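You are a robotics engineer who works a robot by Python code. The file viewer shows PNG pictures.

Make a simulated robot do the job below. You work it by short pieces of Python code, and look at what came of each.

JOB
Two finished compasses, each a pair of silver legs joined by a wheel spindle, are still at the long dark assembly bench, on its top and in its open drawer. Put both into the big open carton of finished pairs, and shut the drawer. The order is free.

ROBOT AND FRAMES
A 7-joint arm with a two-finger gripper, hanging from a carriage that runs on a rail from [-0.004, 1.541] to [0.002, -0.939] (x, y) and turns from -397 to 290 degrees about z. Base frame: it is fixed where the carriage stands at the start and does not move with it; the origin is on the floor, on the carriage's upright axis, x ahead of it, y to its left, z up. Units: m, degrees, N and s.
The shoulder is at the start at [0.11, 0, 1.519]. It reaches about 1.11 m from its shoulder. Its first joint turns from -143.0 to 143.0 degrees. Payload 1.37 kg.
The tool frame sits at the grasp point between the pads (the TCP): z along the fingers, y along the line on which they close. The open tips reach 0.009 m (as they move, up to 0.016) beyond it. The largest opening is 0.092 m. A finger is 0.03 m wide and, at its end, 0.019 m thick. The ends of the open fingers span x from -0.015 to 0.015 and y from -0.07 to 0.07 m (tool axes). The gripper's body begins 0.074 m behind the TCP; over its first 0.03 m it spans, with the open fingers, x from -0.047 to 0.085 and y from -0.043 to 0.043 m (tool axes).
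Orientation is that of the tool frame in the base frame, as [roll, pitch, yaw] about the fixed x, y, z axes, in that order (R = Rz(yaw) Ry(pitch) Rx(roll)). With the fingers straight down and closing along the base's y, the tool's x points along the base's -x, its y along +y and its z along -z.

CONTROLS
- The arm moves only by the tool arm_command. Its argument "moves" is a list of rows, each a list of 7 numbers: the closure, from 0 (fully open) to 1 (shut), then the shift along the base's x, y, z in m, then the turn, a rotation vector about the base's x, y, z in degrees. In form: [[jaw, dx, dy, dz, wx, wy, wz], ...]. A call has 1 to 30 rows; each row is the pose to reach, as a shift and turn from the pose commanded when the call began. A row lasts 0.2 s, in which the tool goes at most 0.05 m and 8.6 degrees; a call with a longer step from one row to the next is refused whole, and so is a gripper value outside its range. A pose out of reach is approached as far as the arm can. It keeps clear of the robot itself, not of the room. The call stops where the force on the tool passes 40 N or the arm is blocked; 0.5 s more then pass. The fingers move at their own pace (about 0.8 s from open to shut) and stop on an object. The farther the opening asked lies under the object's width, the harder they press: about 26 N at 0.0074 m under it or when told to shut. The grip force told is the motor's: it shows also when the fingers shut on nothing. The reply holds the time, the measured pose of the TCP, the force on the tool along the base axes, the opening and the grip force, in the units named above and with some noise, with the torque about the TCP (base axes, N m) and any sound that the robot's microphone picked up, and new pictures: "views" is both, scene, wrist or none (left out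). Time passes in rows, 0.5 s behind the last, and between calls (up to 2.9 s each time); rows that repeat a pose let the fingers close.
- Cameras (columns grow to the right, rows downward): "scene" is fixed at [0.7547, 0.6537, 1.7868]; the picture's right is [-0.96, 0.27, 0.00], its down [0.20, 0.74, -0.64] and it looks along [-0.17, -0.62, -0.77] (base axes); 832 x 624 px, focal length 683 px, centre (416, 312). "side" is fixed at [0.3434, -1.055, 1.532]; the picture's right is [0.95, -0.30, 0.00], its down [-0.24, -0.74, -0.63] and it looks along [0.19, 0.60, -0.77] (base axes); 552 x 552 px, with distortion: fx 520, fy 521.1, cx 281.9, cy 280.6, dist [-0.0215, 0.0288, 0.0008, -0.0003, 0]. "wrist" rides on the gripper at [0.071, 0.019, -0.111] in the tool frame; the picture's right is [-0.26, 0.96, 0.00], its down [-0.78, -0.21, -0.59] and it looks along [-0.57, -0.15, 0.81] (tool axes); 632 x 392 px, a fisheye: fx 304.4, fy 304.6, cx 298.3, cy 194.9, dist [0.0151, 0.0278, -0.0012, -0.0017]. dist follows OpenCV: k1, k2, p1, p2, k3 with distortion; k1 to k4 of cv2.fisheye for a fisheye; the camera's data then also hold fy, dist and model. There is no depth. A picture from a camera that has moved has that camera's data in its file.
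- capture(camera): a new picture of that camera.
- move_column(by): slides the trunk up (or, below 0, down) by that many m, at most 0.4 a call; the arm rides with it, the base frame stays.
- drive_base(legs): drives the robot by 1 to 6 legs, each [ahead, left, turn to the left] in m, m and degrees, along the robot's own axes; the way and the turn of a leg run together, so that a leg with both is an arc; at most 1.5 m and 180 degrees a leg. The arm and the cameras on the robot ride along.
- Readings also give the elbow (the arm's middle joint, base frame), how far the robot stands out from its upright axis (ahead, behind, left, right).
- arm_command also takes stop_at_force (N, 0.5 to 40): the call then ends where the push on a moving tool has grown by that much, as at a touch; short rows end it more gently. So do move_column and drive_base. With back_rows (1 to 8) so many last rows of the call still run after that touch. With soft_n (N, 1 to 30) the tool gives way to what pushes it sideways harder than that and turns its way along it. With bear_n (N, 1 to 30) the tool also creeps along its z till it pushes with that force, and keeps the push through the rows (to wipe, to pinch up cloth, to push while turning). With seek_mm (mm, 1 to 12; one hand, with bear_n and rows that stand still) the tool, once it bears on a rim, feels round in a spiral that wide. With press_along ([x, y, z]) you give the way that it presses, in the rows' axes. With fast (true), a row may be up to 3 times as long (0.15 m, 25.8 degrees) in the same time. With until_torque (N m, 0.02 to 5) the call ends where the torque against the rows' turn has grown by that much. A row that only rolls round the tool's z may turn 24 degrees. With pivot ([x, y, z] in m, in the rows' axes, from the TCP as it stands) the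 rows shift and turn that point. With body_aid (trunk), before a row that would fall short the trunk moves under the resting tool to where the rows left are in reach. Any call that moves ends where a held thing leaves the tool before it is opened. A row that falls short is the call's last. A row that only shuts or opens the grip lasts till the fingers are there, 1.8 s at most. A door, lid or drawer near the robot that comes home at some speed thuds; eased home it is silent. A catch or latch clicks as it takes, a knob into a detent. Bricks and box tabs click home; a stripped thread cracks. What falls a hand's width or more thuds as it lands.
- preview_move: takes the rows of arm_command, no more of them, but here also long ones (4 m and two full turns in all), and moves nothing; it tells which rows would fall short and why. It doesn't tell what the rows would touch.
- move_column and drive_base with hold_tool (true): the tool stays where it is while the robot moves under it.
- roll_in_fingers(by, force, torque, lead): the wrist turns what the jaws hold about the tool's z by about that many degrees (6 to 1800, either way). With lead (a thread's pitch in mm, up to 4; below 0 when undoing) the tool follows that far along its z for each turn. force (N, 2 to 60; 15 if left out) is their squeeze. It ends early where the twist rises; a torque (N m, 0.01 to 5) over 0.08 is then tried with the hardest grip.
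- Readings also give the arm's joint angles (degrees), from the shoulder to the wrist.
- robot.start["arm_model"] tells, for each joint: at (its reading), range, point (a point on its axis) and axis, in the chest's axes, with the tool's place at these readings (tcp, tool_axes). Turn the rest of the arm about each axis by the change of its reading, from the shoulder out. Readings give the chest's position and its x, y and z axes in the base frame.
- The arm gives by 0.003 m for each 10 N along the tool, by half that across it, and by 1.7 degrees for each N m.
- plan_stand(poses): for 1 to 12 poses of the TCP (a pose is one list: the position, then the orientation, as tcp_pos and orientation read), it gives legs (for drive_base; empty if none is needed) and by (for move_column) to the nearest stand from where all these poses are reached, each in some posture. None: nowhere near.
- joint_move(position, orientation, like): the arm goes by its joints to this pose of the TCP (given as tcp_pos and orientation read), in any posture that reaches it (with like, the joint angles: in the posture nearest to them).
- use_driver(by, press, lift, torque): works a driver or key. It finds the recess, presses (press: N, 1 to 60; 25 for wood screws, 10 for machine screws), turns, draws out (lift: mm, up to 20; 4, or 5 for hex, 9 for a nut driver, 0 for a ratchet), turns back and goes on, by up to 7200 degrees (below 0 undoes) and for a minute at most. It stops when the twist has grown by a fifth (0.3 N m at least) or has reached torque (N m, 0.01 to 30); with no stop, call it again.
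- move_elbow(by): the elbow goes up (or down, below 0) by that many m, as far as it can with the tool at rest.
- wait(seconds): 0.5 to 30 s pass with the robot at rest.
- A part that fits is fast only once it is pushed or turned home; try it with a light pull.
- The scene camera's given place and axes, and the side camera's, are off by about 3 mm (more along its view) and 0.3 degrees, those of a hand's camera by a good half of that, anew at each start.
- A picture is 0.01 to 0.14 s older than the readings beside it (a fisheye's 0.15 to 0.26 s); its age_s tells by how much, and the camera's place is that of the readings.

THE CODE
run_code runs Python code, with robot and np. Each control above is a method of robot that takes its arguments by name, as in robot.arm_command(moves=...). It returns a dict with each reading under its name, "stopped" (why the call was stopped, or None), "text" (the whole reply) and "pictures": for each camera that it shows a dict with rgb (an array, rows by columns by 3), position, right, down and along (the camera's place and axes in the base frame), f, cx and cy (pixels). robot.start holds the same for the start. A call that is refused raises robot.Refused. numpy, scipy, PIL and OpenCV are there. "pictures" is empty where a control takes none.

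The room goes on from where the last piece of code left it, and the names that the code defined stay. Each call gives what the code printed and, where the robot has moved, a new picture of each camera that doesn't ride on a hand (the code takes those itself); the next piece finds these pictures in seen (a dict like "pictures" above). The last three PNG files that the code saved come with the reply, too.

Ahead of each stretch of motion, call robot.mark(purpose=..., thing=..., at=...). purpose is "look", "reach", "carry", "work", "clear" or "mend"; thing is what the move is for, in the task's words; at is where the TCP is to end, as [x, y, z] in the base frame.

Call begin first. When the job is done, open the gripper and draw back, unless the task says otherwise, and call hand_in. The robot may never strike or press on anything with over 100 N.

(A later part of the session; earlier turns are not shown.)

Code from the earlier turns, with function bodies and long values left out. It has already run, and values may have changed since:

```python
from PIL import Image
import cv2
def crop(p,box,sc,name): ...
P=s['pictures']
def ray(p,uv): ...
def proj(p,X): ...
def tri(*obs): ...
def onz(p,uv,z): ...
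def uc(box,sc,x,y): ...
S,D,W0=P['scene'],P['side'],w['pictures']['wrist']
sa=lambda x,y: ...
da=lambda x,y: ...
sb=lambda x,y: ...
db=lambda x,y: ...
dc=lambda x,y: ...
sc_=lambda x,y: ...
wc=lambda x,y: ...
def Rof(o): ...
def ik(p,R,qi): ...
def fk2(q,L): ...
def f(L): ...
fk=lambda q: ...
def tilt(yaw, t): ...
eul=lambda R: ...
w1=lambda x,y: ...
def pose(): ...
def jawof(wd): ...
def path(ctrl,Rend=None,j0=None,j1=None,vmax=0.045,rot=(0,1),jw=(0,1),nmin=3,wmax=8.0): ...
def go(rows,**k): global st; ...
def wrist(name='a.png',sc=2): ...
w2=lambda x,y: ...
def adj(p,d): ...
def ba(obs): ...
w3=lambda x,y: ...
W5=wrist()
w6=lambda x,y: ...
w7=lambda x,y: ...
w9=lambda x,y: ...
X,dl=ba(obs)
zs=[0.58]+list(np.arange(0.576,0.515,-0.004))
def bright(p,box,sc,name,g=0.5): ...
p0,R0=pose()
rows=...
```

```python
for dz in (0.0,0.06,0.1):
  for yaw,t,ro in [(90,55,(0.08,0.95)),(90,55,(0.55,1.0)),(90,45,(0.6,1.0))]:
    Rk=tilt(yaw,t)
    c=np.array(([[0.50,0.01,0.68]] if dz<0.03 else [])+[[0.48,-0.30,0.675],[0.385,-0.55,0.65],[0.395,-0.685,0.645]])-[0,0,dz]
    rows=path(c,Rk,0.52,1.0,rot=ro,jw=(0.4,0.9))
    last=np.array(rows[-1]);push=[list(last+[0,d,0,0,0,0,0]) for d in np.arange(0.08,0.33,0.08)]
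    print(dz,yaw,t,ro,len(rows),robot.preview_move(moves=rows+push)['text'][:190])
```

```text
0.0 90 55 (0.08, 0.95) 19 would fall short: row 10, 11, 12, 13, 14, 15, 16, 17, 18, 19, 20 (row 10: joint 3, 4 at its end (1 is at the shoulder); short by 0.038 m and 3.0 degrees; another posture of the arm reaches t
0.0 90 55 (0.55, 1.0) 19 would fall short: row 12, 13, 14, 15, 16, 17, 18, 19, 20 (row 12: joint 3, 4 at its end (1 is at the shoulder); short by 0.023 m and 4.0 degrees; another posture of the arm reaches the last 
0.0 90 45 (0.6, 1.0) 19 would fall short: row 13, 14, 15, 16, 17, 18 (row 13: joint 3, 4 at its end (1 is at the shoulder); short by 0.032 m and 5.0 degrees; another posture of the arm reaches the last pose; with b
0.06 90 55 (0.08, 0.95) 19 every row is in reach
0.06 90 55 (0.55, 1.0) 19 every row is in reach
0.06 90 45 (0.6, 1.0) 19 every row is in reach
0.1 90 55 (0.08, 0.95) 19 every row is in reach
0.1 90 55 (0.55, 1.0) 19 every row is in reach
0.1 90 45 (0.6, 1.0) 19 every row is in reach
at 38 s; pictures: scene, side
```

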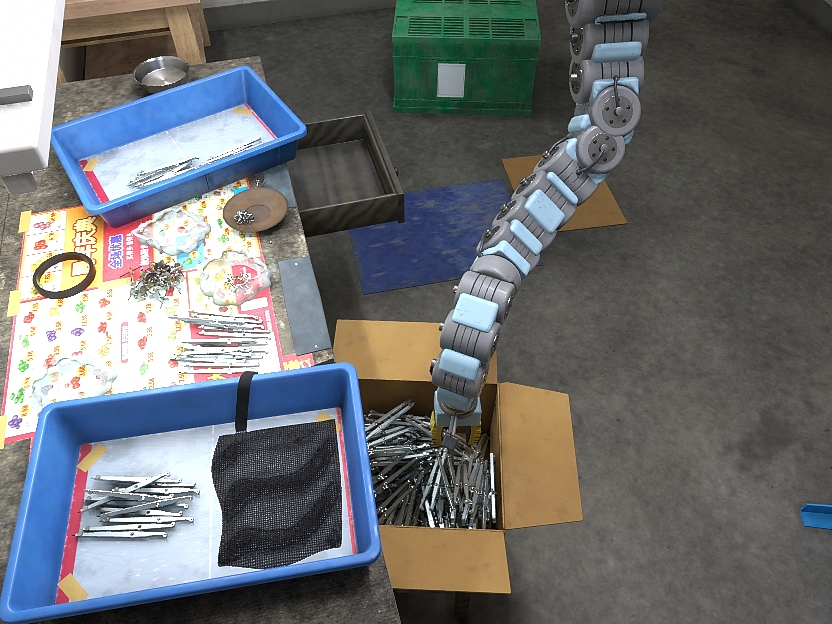

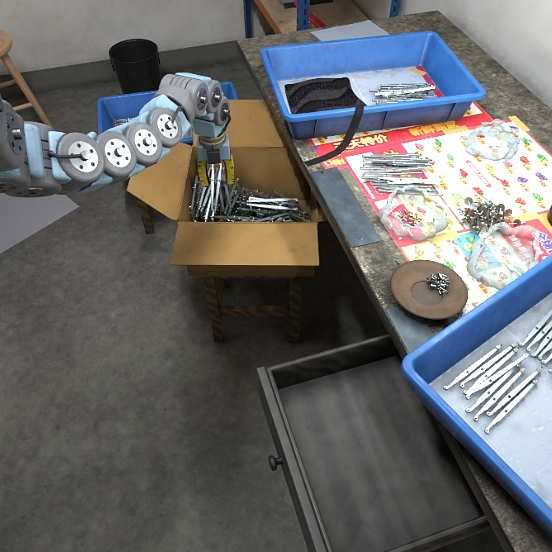

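```python
ctrl=np.array([[0.48,-0.30,0.69],[0.38,-0.55,0.645],[0.40,-0.69,0.637]])
def mk(dz):
    rows=path(ctrl-[0,0,dz],tilt(90,62),0.52,1.0,rot=(0.15,0.97),jw=(0.4,0.9))
    last=np.array(rows[-1]);push=[list(last+[0,d,0,0,0,0,0]) for d in np.arange(0.08,0.33,0.08)]
    t=robot.preview_move(moves=rows+push)['text'];print(t);return rows,'every row' in t
if mk(0.08)[1]:
    robot.mark(purpose='clear',thing='big open carton',at=[0.507,0.04,0.707])
    st=robot.move_column(by=0.08);print(st['tcp_pos'])
    rows,ok=mk(0)
    if ok:
        robot.mark(purpose='reach',thing='front of the open drawer',at=[0.40,-0.69,0.637])
        go(rows);W16=wrist()
```

```text
every row is in reach
[0.5074, 0.04, 0.7064]
every row is in reach
time: 44.7
tcp_pos: [0.3995, -0.689, 0.6378]
orientation: [118.3, -0.3, 89.9]
ft_force: [0.1, 0.1, -0.1]
torque: [0.02, -0.03, -0.02]
grip_width: 0.0
grip_force: 16.2
joint angles: [-5.9, -12.4, 28.9, 16.6, 23.7, 8.6, 129.6]
elbow: [0.0261, -0.6349, 0.9151]
joints allow a turn about the tool's z of: [90.0, -350.0]
trunk travel left (down, up): [-0.229, 0.352]
robot x, y, heading: [0.0006, -0.3891, -0.3]
stands out: [0.418, 0.14, 0.1, 0.359]
chest position: [0.001, -0.3926, 1.312]
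chest axes: [[1.0, -0.0016, -0.0001], [0.0016, 1.0, 0.0001], [0.0001, -0.0001, 1.0]]
at 45 s; pictures: scene, side, a.png
```

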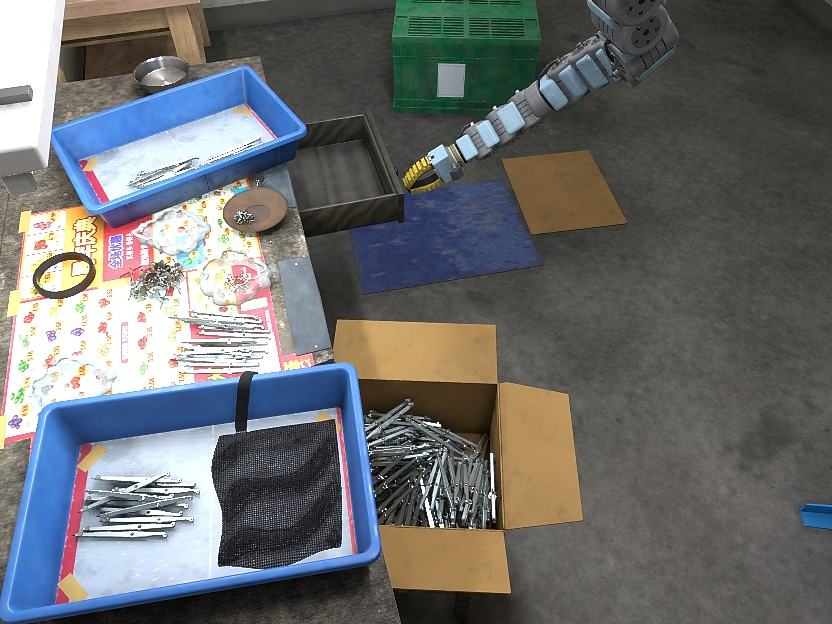

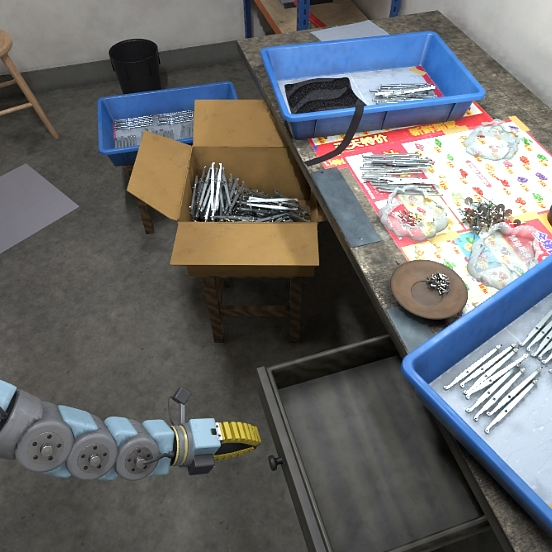

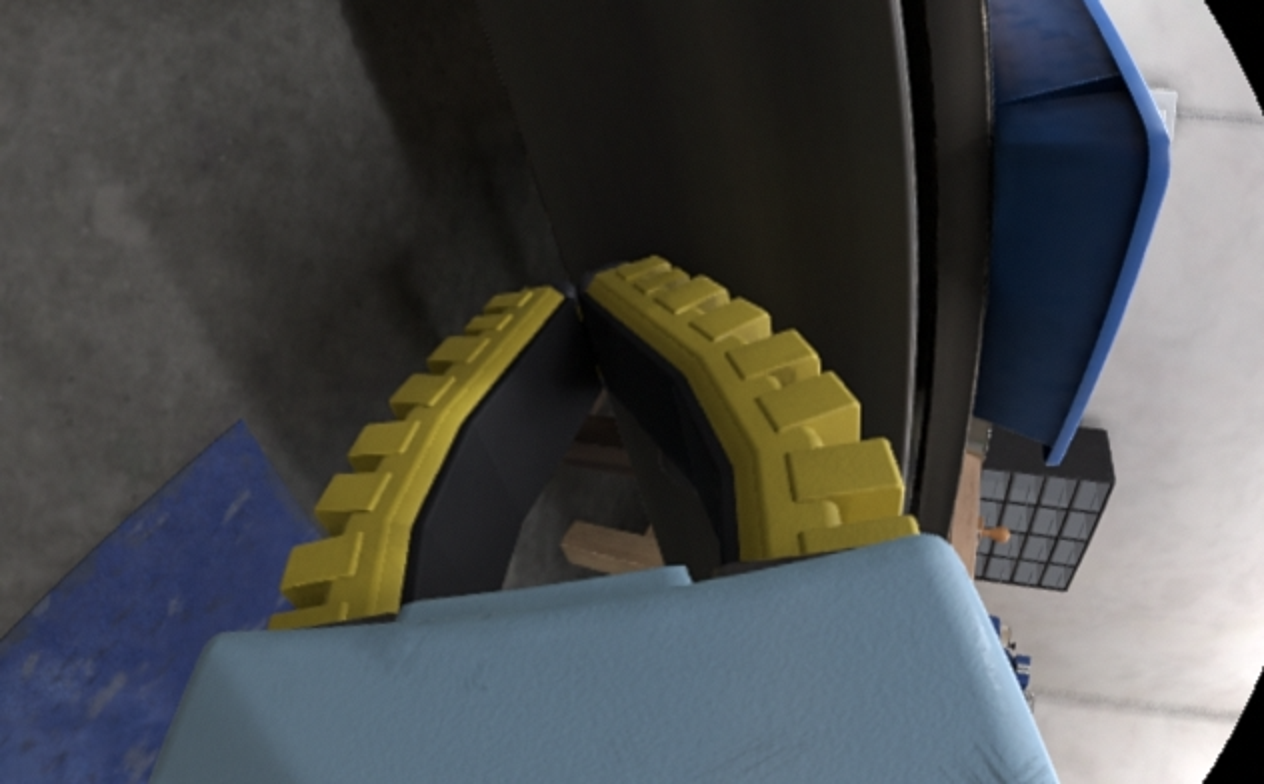

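```python
robot.mark(purpose='work',thing='drawer, pushed shut',at=[0.69,-0.689,0.64])
steps=[0.008,0.008,0.007,0.008,0.012,0.018]+[0.022]*6+[0.018,0.014,0.011,0.008]
xs=np.cumsum(steps);print(xs[-1])
rows=[[1,float(x),0,0.003*min(1,(i+1)/2),0,0,0] for i,x in enumerate(xs)]
t=robot.preview_move(moves=rows)['text'];print(t)
if 'every row' in t:
    go(rows);W17=wrist();bright(W17,(0,0,632,392),2,'a.png',0.6)
```

```text
0.24399999999999997
every row is in reach
time: 48.4
tcp_pos: [0.6422, -0.6876, 0.6405]
orientation: [118.3, -0.7, 90.0]
ft_force: [-3.3, 1.5, -0.5]
torque: [0.02, 0.01, 0.0]
grip_width: 0.0
grip_force: 16.2
joint angles: [-48.9, -5.0, 27.4, 4.1, 15.7, 9.4, 153.6]
elbow: [0.2582, -0.6077, 0.8939]
joints allow a turn about the tool's z of: [20.0, -340.0]
trunk travel left (down, up): [-0.229, 0.352]
robot x, y, heading: [0.0006, -0.3891, -0.3]
stands out: [0.661, 0.14, 0.109, 0.358]
chest position: [0.0005, -0.3924, 1.3121]
chest axes: [[1.0, -0.0015, -0.0006], [0.0015, 1.0, 0.0002], [0.0006, -0.0002, 1.0]]
at 48 s; pictures: scene, side, a.png
```

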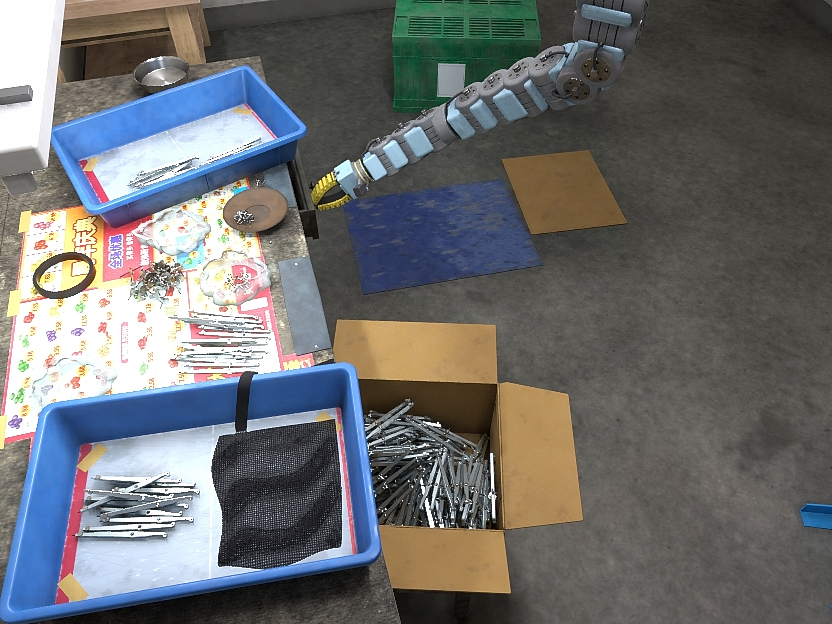

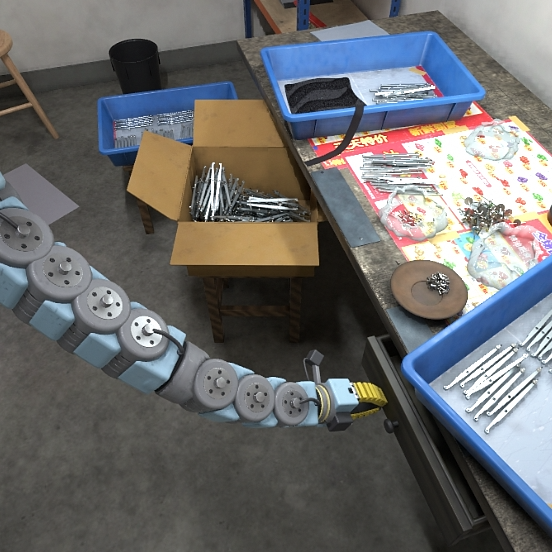

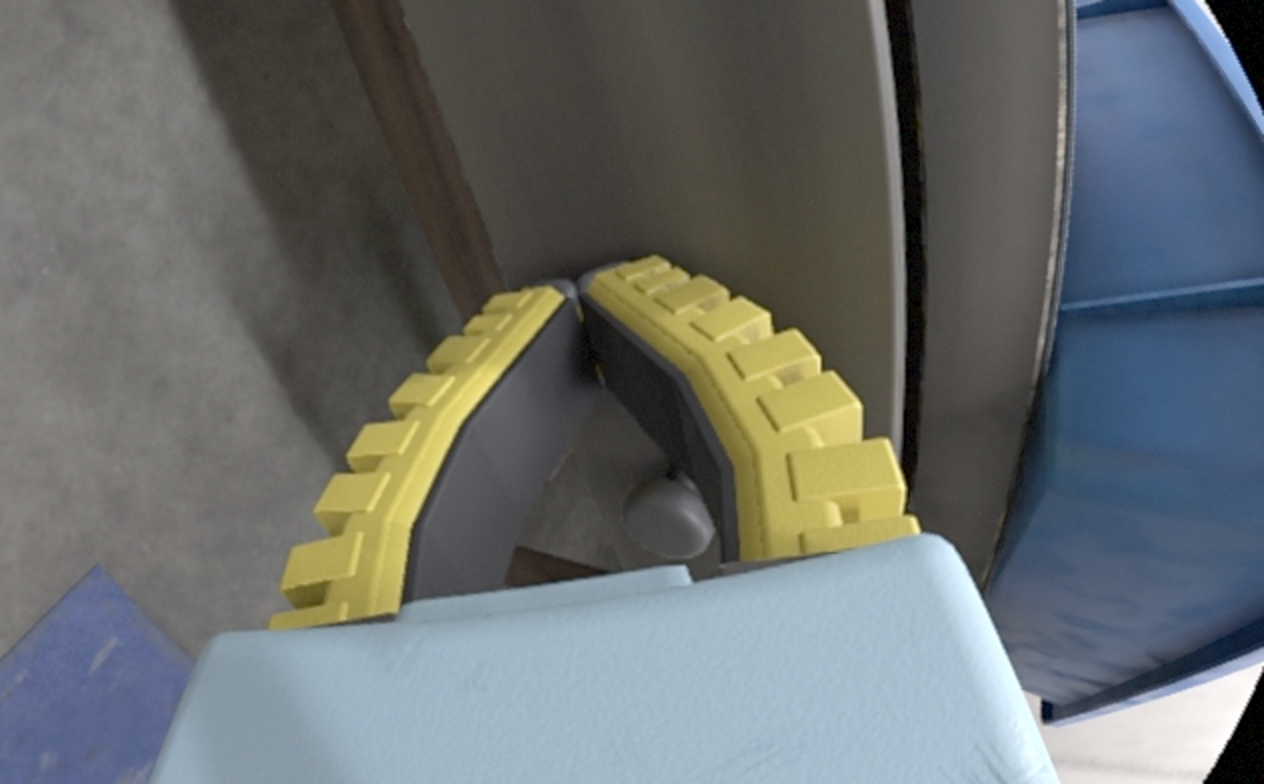

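```python
robot.mark(purpose='work',thing='drawer, eased home',at=[0.69,-0.688,0.64])
rows=[[1,float(x),0,0,0,0,0] for x in np.arange(0.003,0.0755,0.003)]
t=robot.preview_move(moves=rows)['text'];print(t)
if 'every row' in t:
    go(rows,stop_at_force=7);W18=wrist();bright(W18,(0,0,632,392),2,'a.png',0.6)
```

```text
every row is in reach
time: 52.1
tcp_pos: [0.6835, -0.6901, 0.6381]
orientation: [118.3, -0.3, 89.9]
ft_force: [-4.4, -0.6, -0.2]
torque: [0.0, -0.04, -0.01]
grip_width: 0.0
grip_force: 15.9
joint angles: [-81.6, -8.4, 22.9, -1.0, 41.6, 10.2, 155.3]
elbow: [0.3056, -0.5963, 0.8939]
joints allow a turn about the tool's z of: [70.0, -350.0]
trunk travel left (down, up): [-0.229, 0.352]
robot x, y, heading: [0.0006, -0.3891, -0.3]
stands out: [0.702, 0.141, 0.1, 0.358]
chest position: [-0.0006, -0.3925, 1.3126]
chest axes: [[1.0, -0.0016, -0.0008], [0.0016, 1.0, -0.0001], [0.0008, 0.0001, 1.0]]
heard: thud
stopped in row 16: the force on the tool changed by as much as was asked; the commanded pose now lies on the row's line, as far along as the tool got
at 52 s; pictures: scene, side, a.png
```

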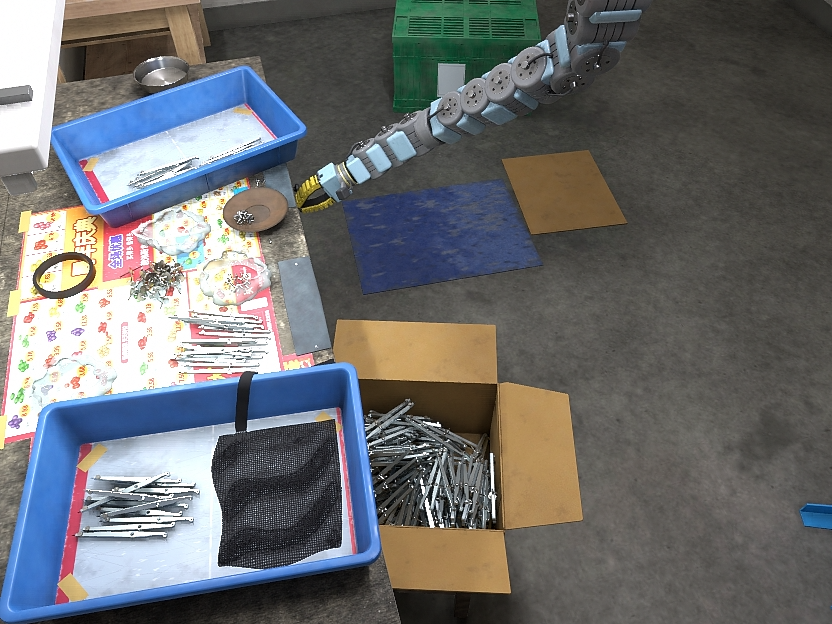

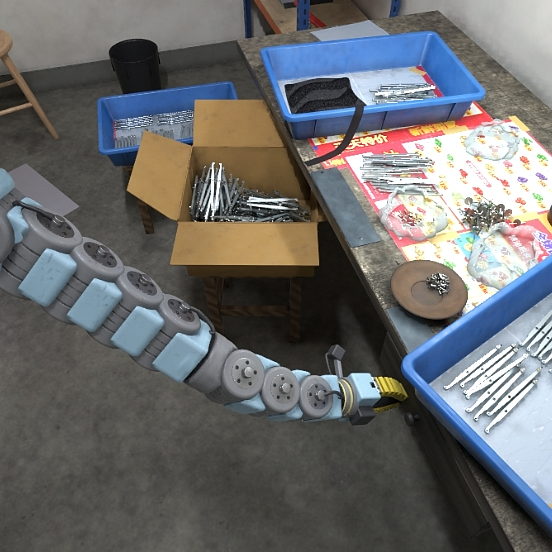

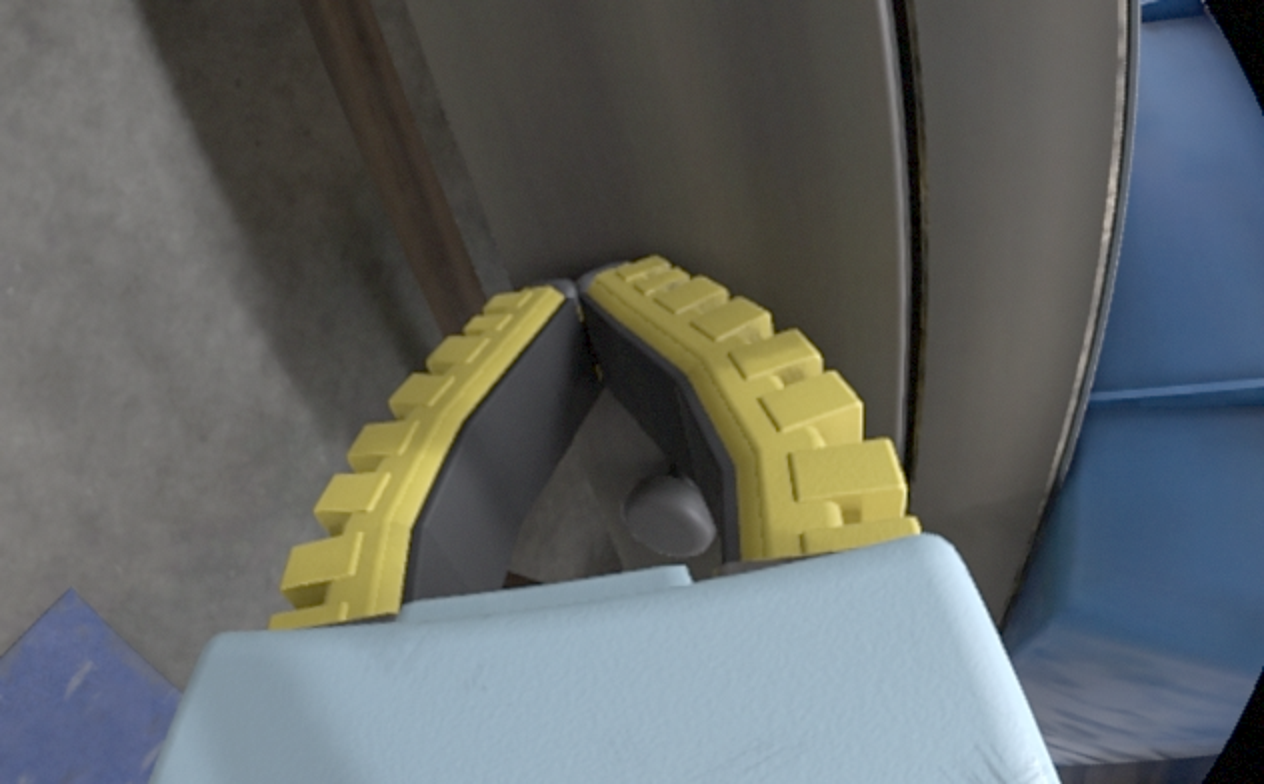

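```python
robot.mark(purpose='clear',thing='shut drawer',at=[0.53,-0.69,0.68])
rows=path([[0.53,-0.69,0.68]],None,1.0,0.0,jw=(0.25,1.0),vmax=0.035)
t=robot.preview_move(moves=rows)['text'];print(t)
if 'every row' in t:
    go(rows);W19=wrist();bright(W19,(0,0,632,392),2,'a.png',0.6)
    E={c:robot.capture(camera=c)['pictures'][c] for c in('scene','side')}
    for c,n in(('scene','b.png'),('side','c.png')):
        d=np.abs(cv2.GaussianBlur(E[c]['rgb'],(3,3),0).astype(int)-cv2.GaussianBlur(P[c]['rgb'],(3,3),0).astype(int)).max(2)
        Image.fromarray(np.clip(d*4,0,255).astype(np.uint8)).save(n)
```

```text
every row is in reach
time: 54.2
tcp_pos: [0.5331, -0.6873, 0.6803]
orientation: [118.0, -0.3, 89.8]
ft_force: [0.4, 0.2, 0.2]
torque: [0.01, 0.0, 0.03]
grip_width: 0.0916
grip_force: 0.0
joint angles: [-24.0, -11.8, 33.5, 15.7, 54.0, 5.3, 119.0]
elbow: [0.1375, -0.6636, 0.9424]
joints allow a turn about the tool's z of: [80.0, -360.0]
trunk travel left (down, up): [-0.229, 0.352]
robot x, y, heading: [0.0006, -0.3891, -0.3]
stands out: [0.571, 0.14, 0.102, 0.355]
chest position: [-0.0001, -0.394, 1.3119]
chest axes: [[1.0, -0.0016, 0.0], [0.0016, 1.0, 0.0], [0.0, 0.0, 1.0]]
at 54 s; pictures: scene, side, a.png, b.png, c.png
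```

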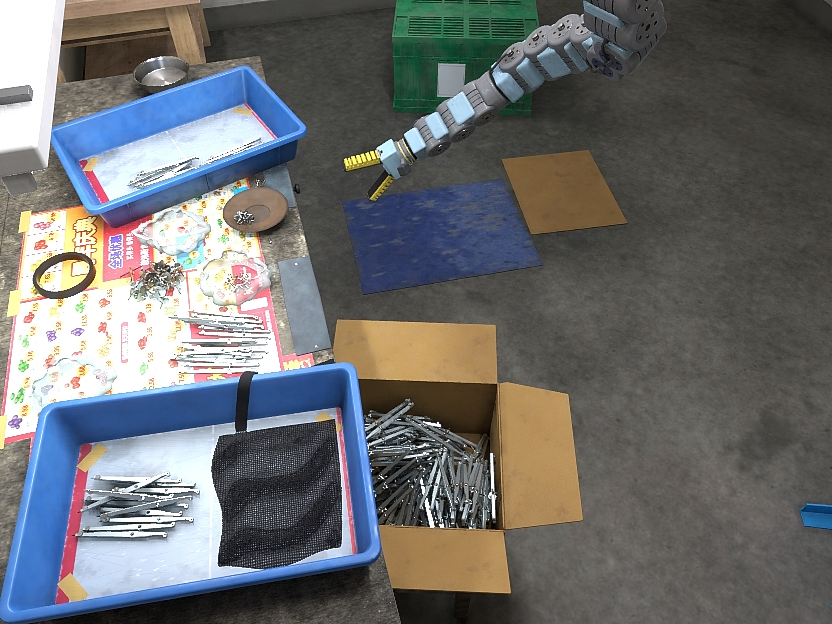

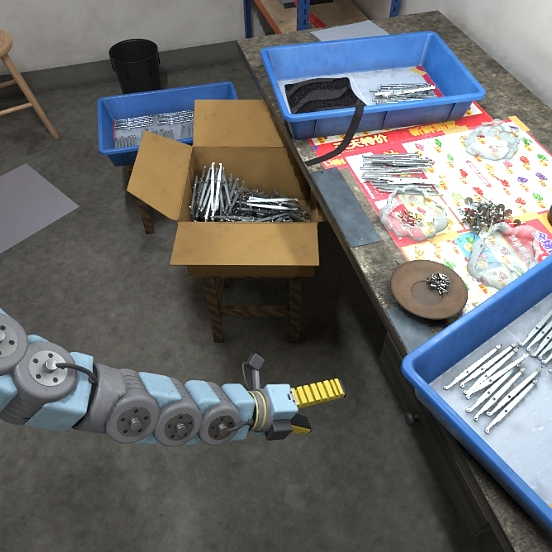

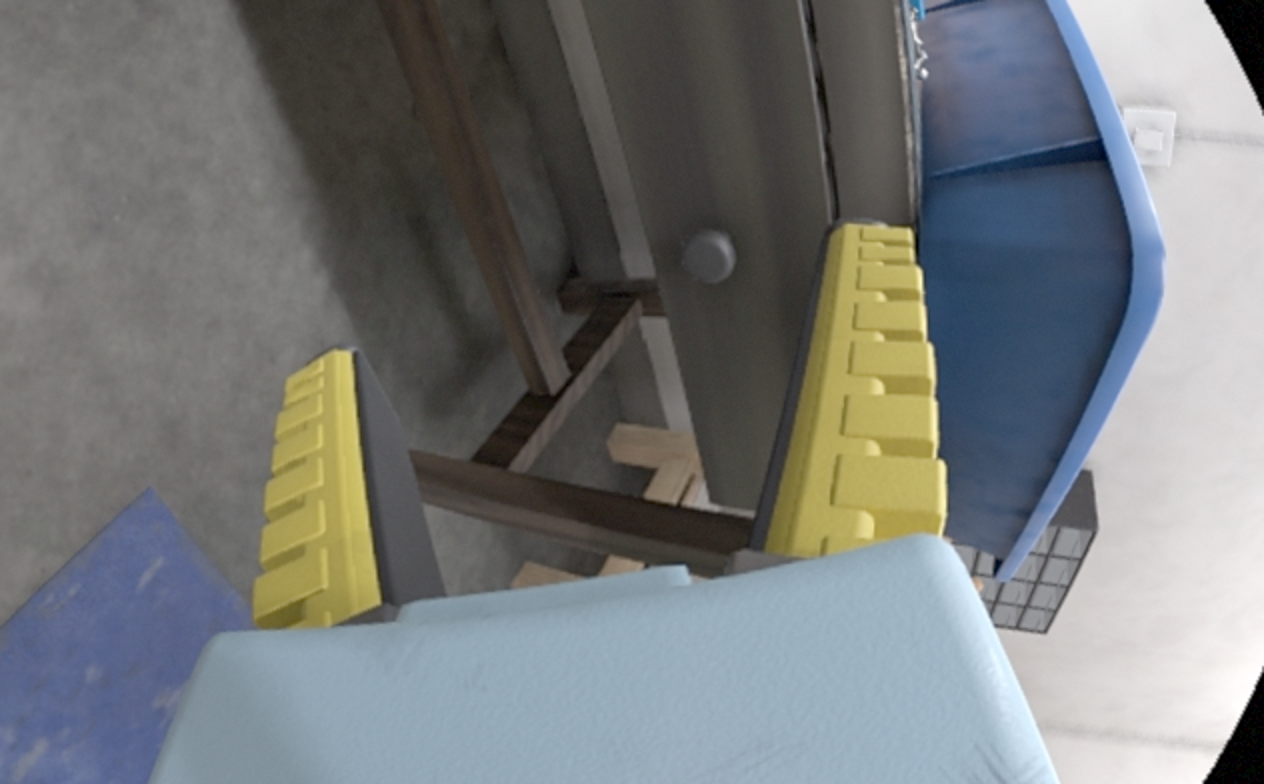

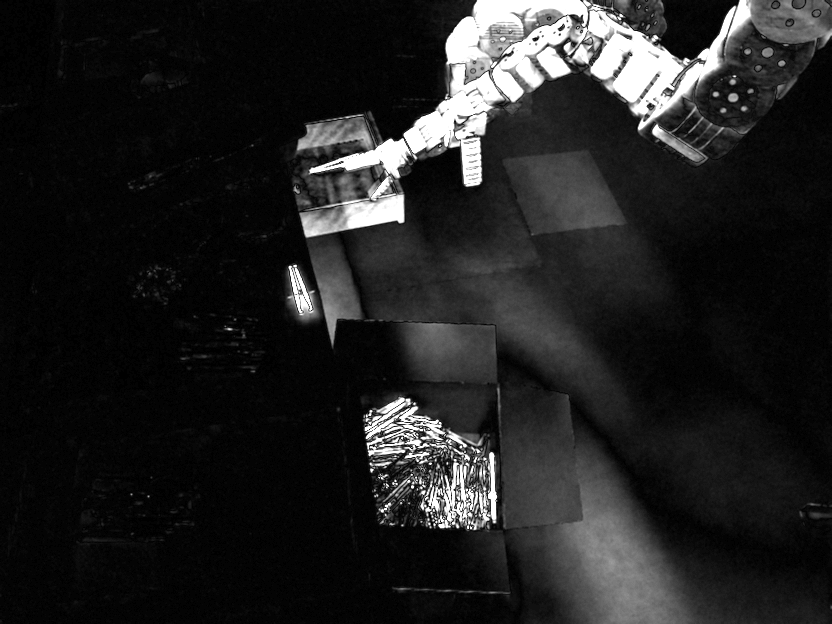

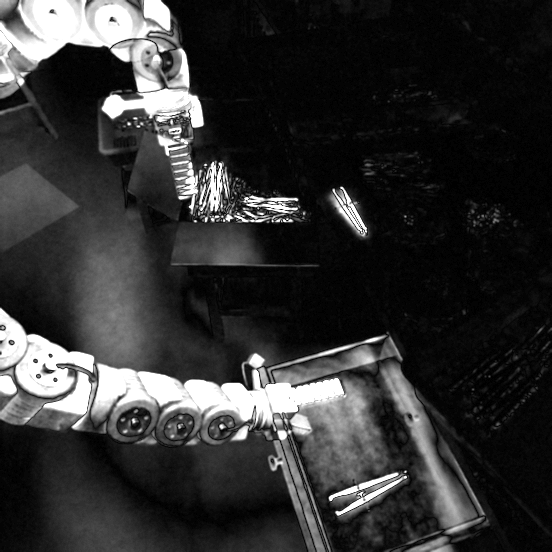

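```python
bright(E['side'],(360,320,510,552),4,'a.png',0.55)
im=Image.new('RGB',(1400,760))
for i,p in enumerate((S,E['scene'])):im.paste(Image.fromarray(p['rgb']).crop((362,382,502,534)).resize((700,760),Image.BICUBIC),(700*i,0))
im.save('b.png')
S2,D2=adj(S,dl[0]),adj(D,dl[1])
print('knob now',tri((adj(W19,dl[2]),uc((0,0),2,708,256)),(D2,(410,418.5)),(S2,(297.5,188.5))))
```

```text
knob now (array([ 0.6853, -0.7428,  0.6432]), [0.0006, 0.0014, 0.0014])
at 54 s; pictures: a.png, b.png
```

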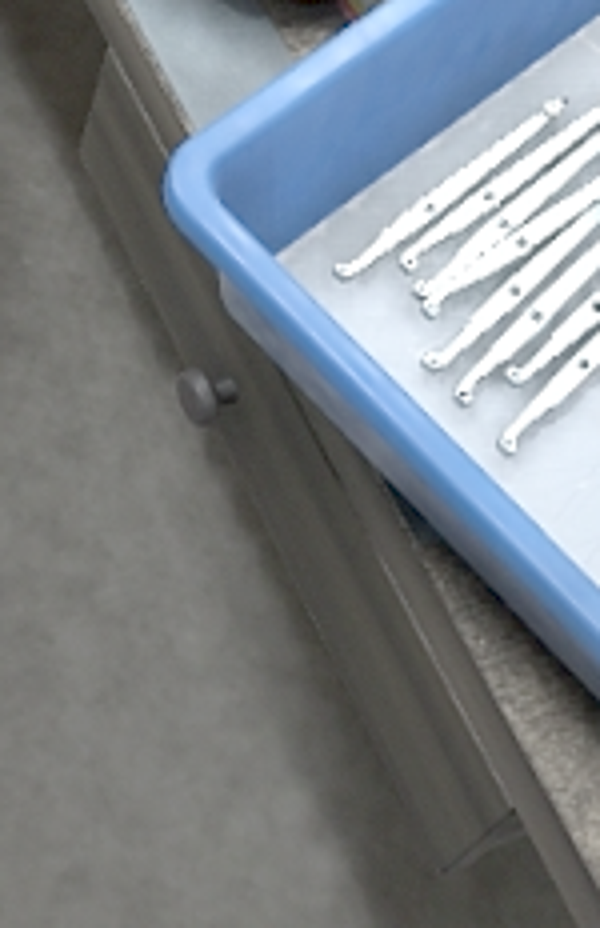

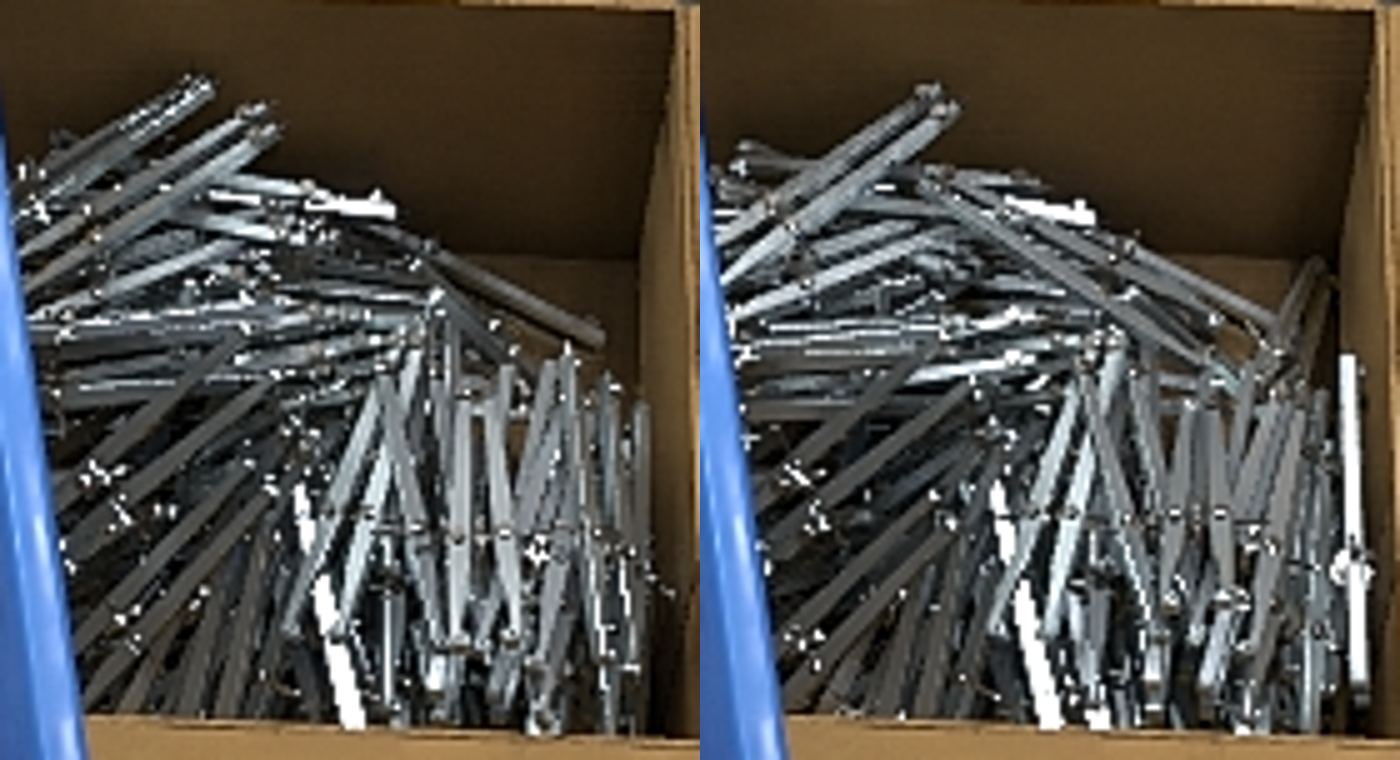

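Request:
hand_in()

```text
Handed in.
```

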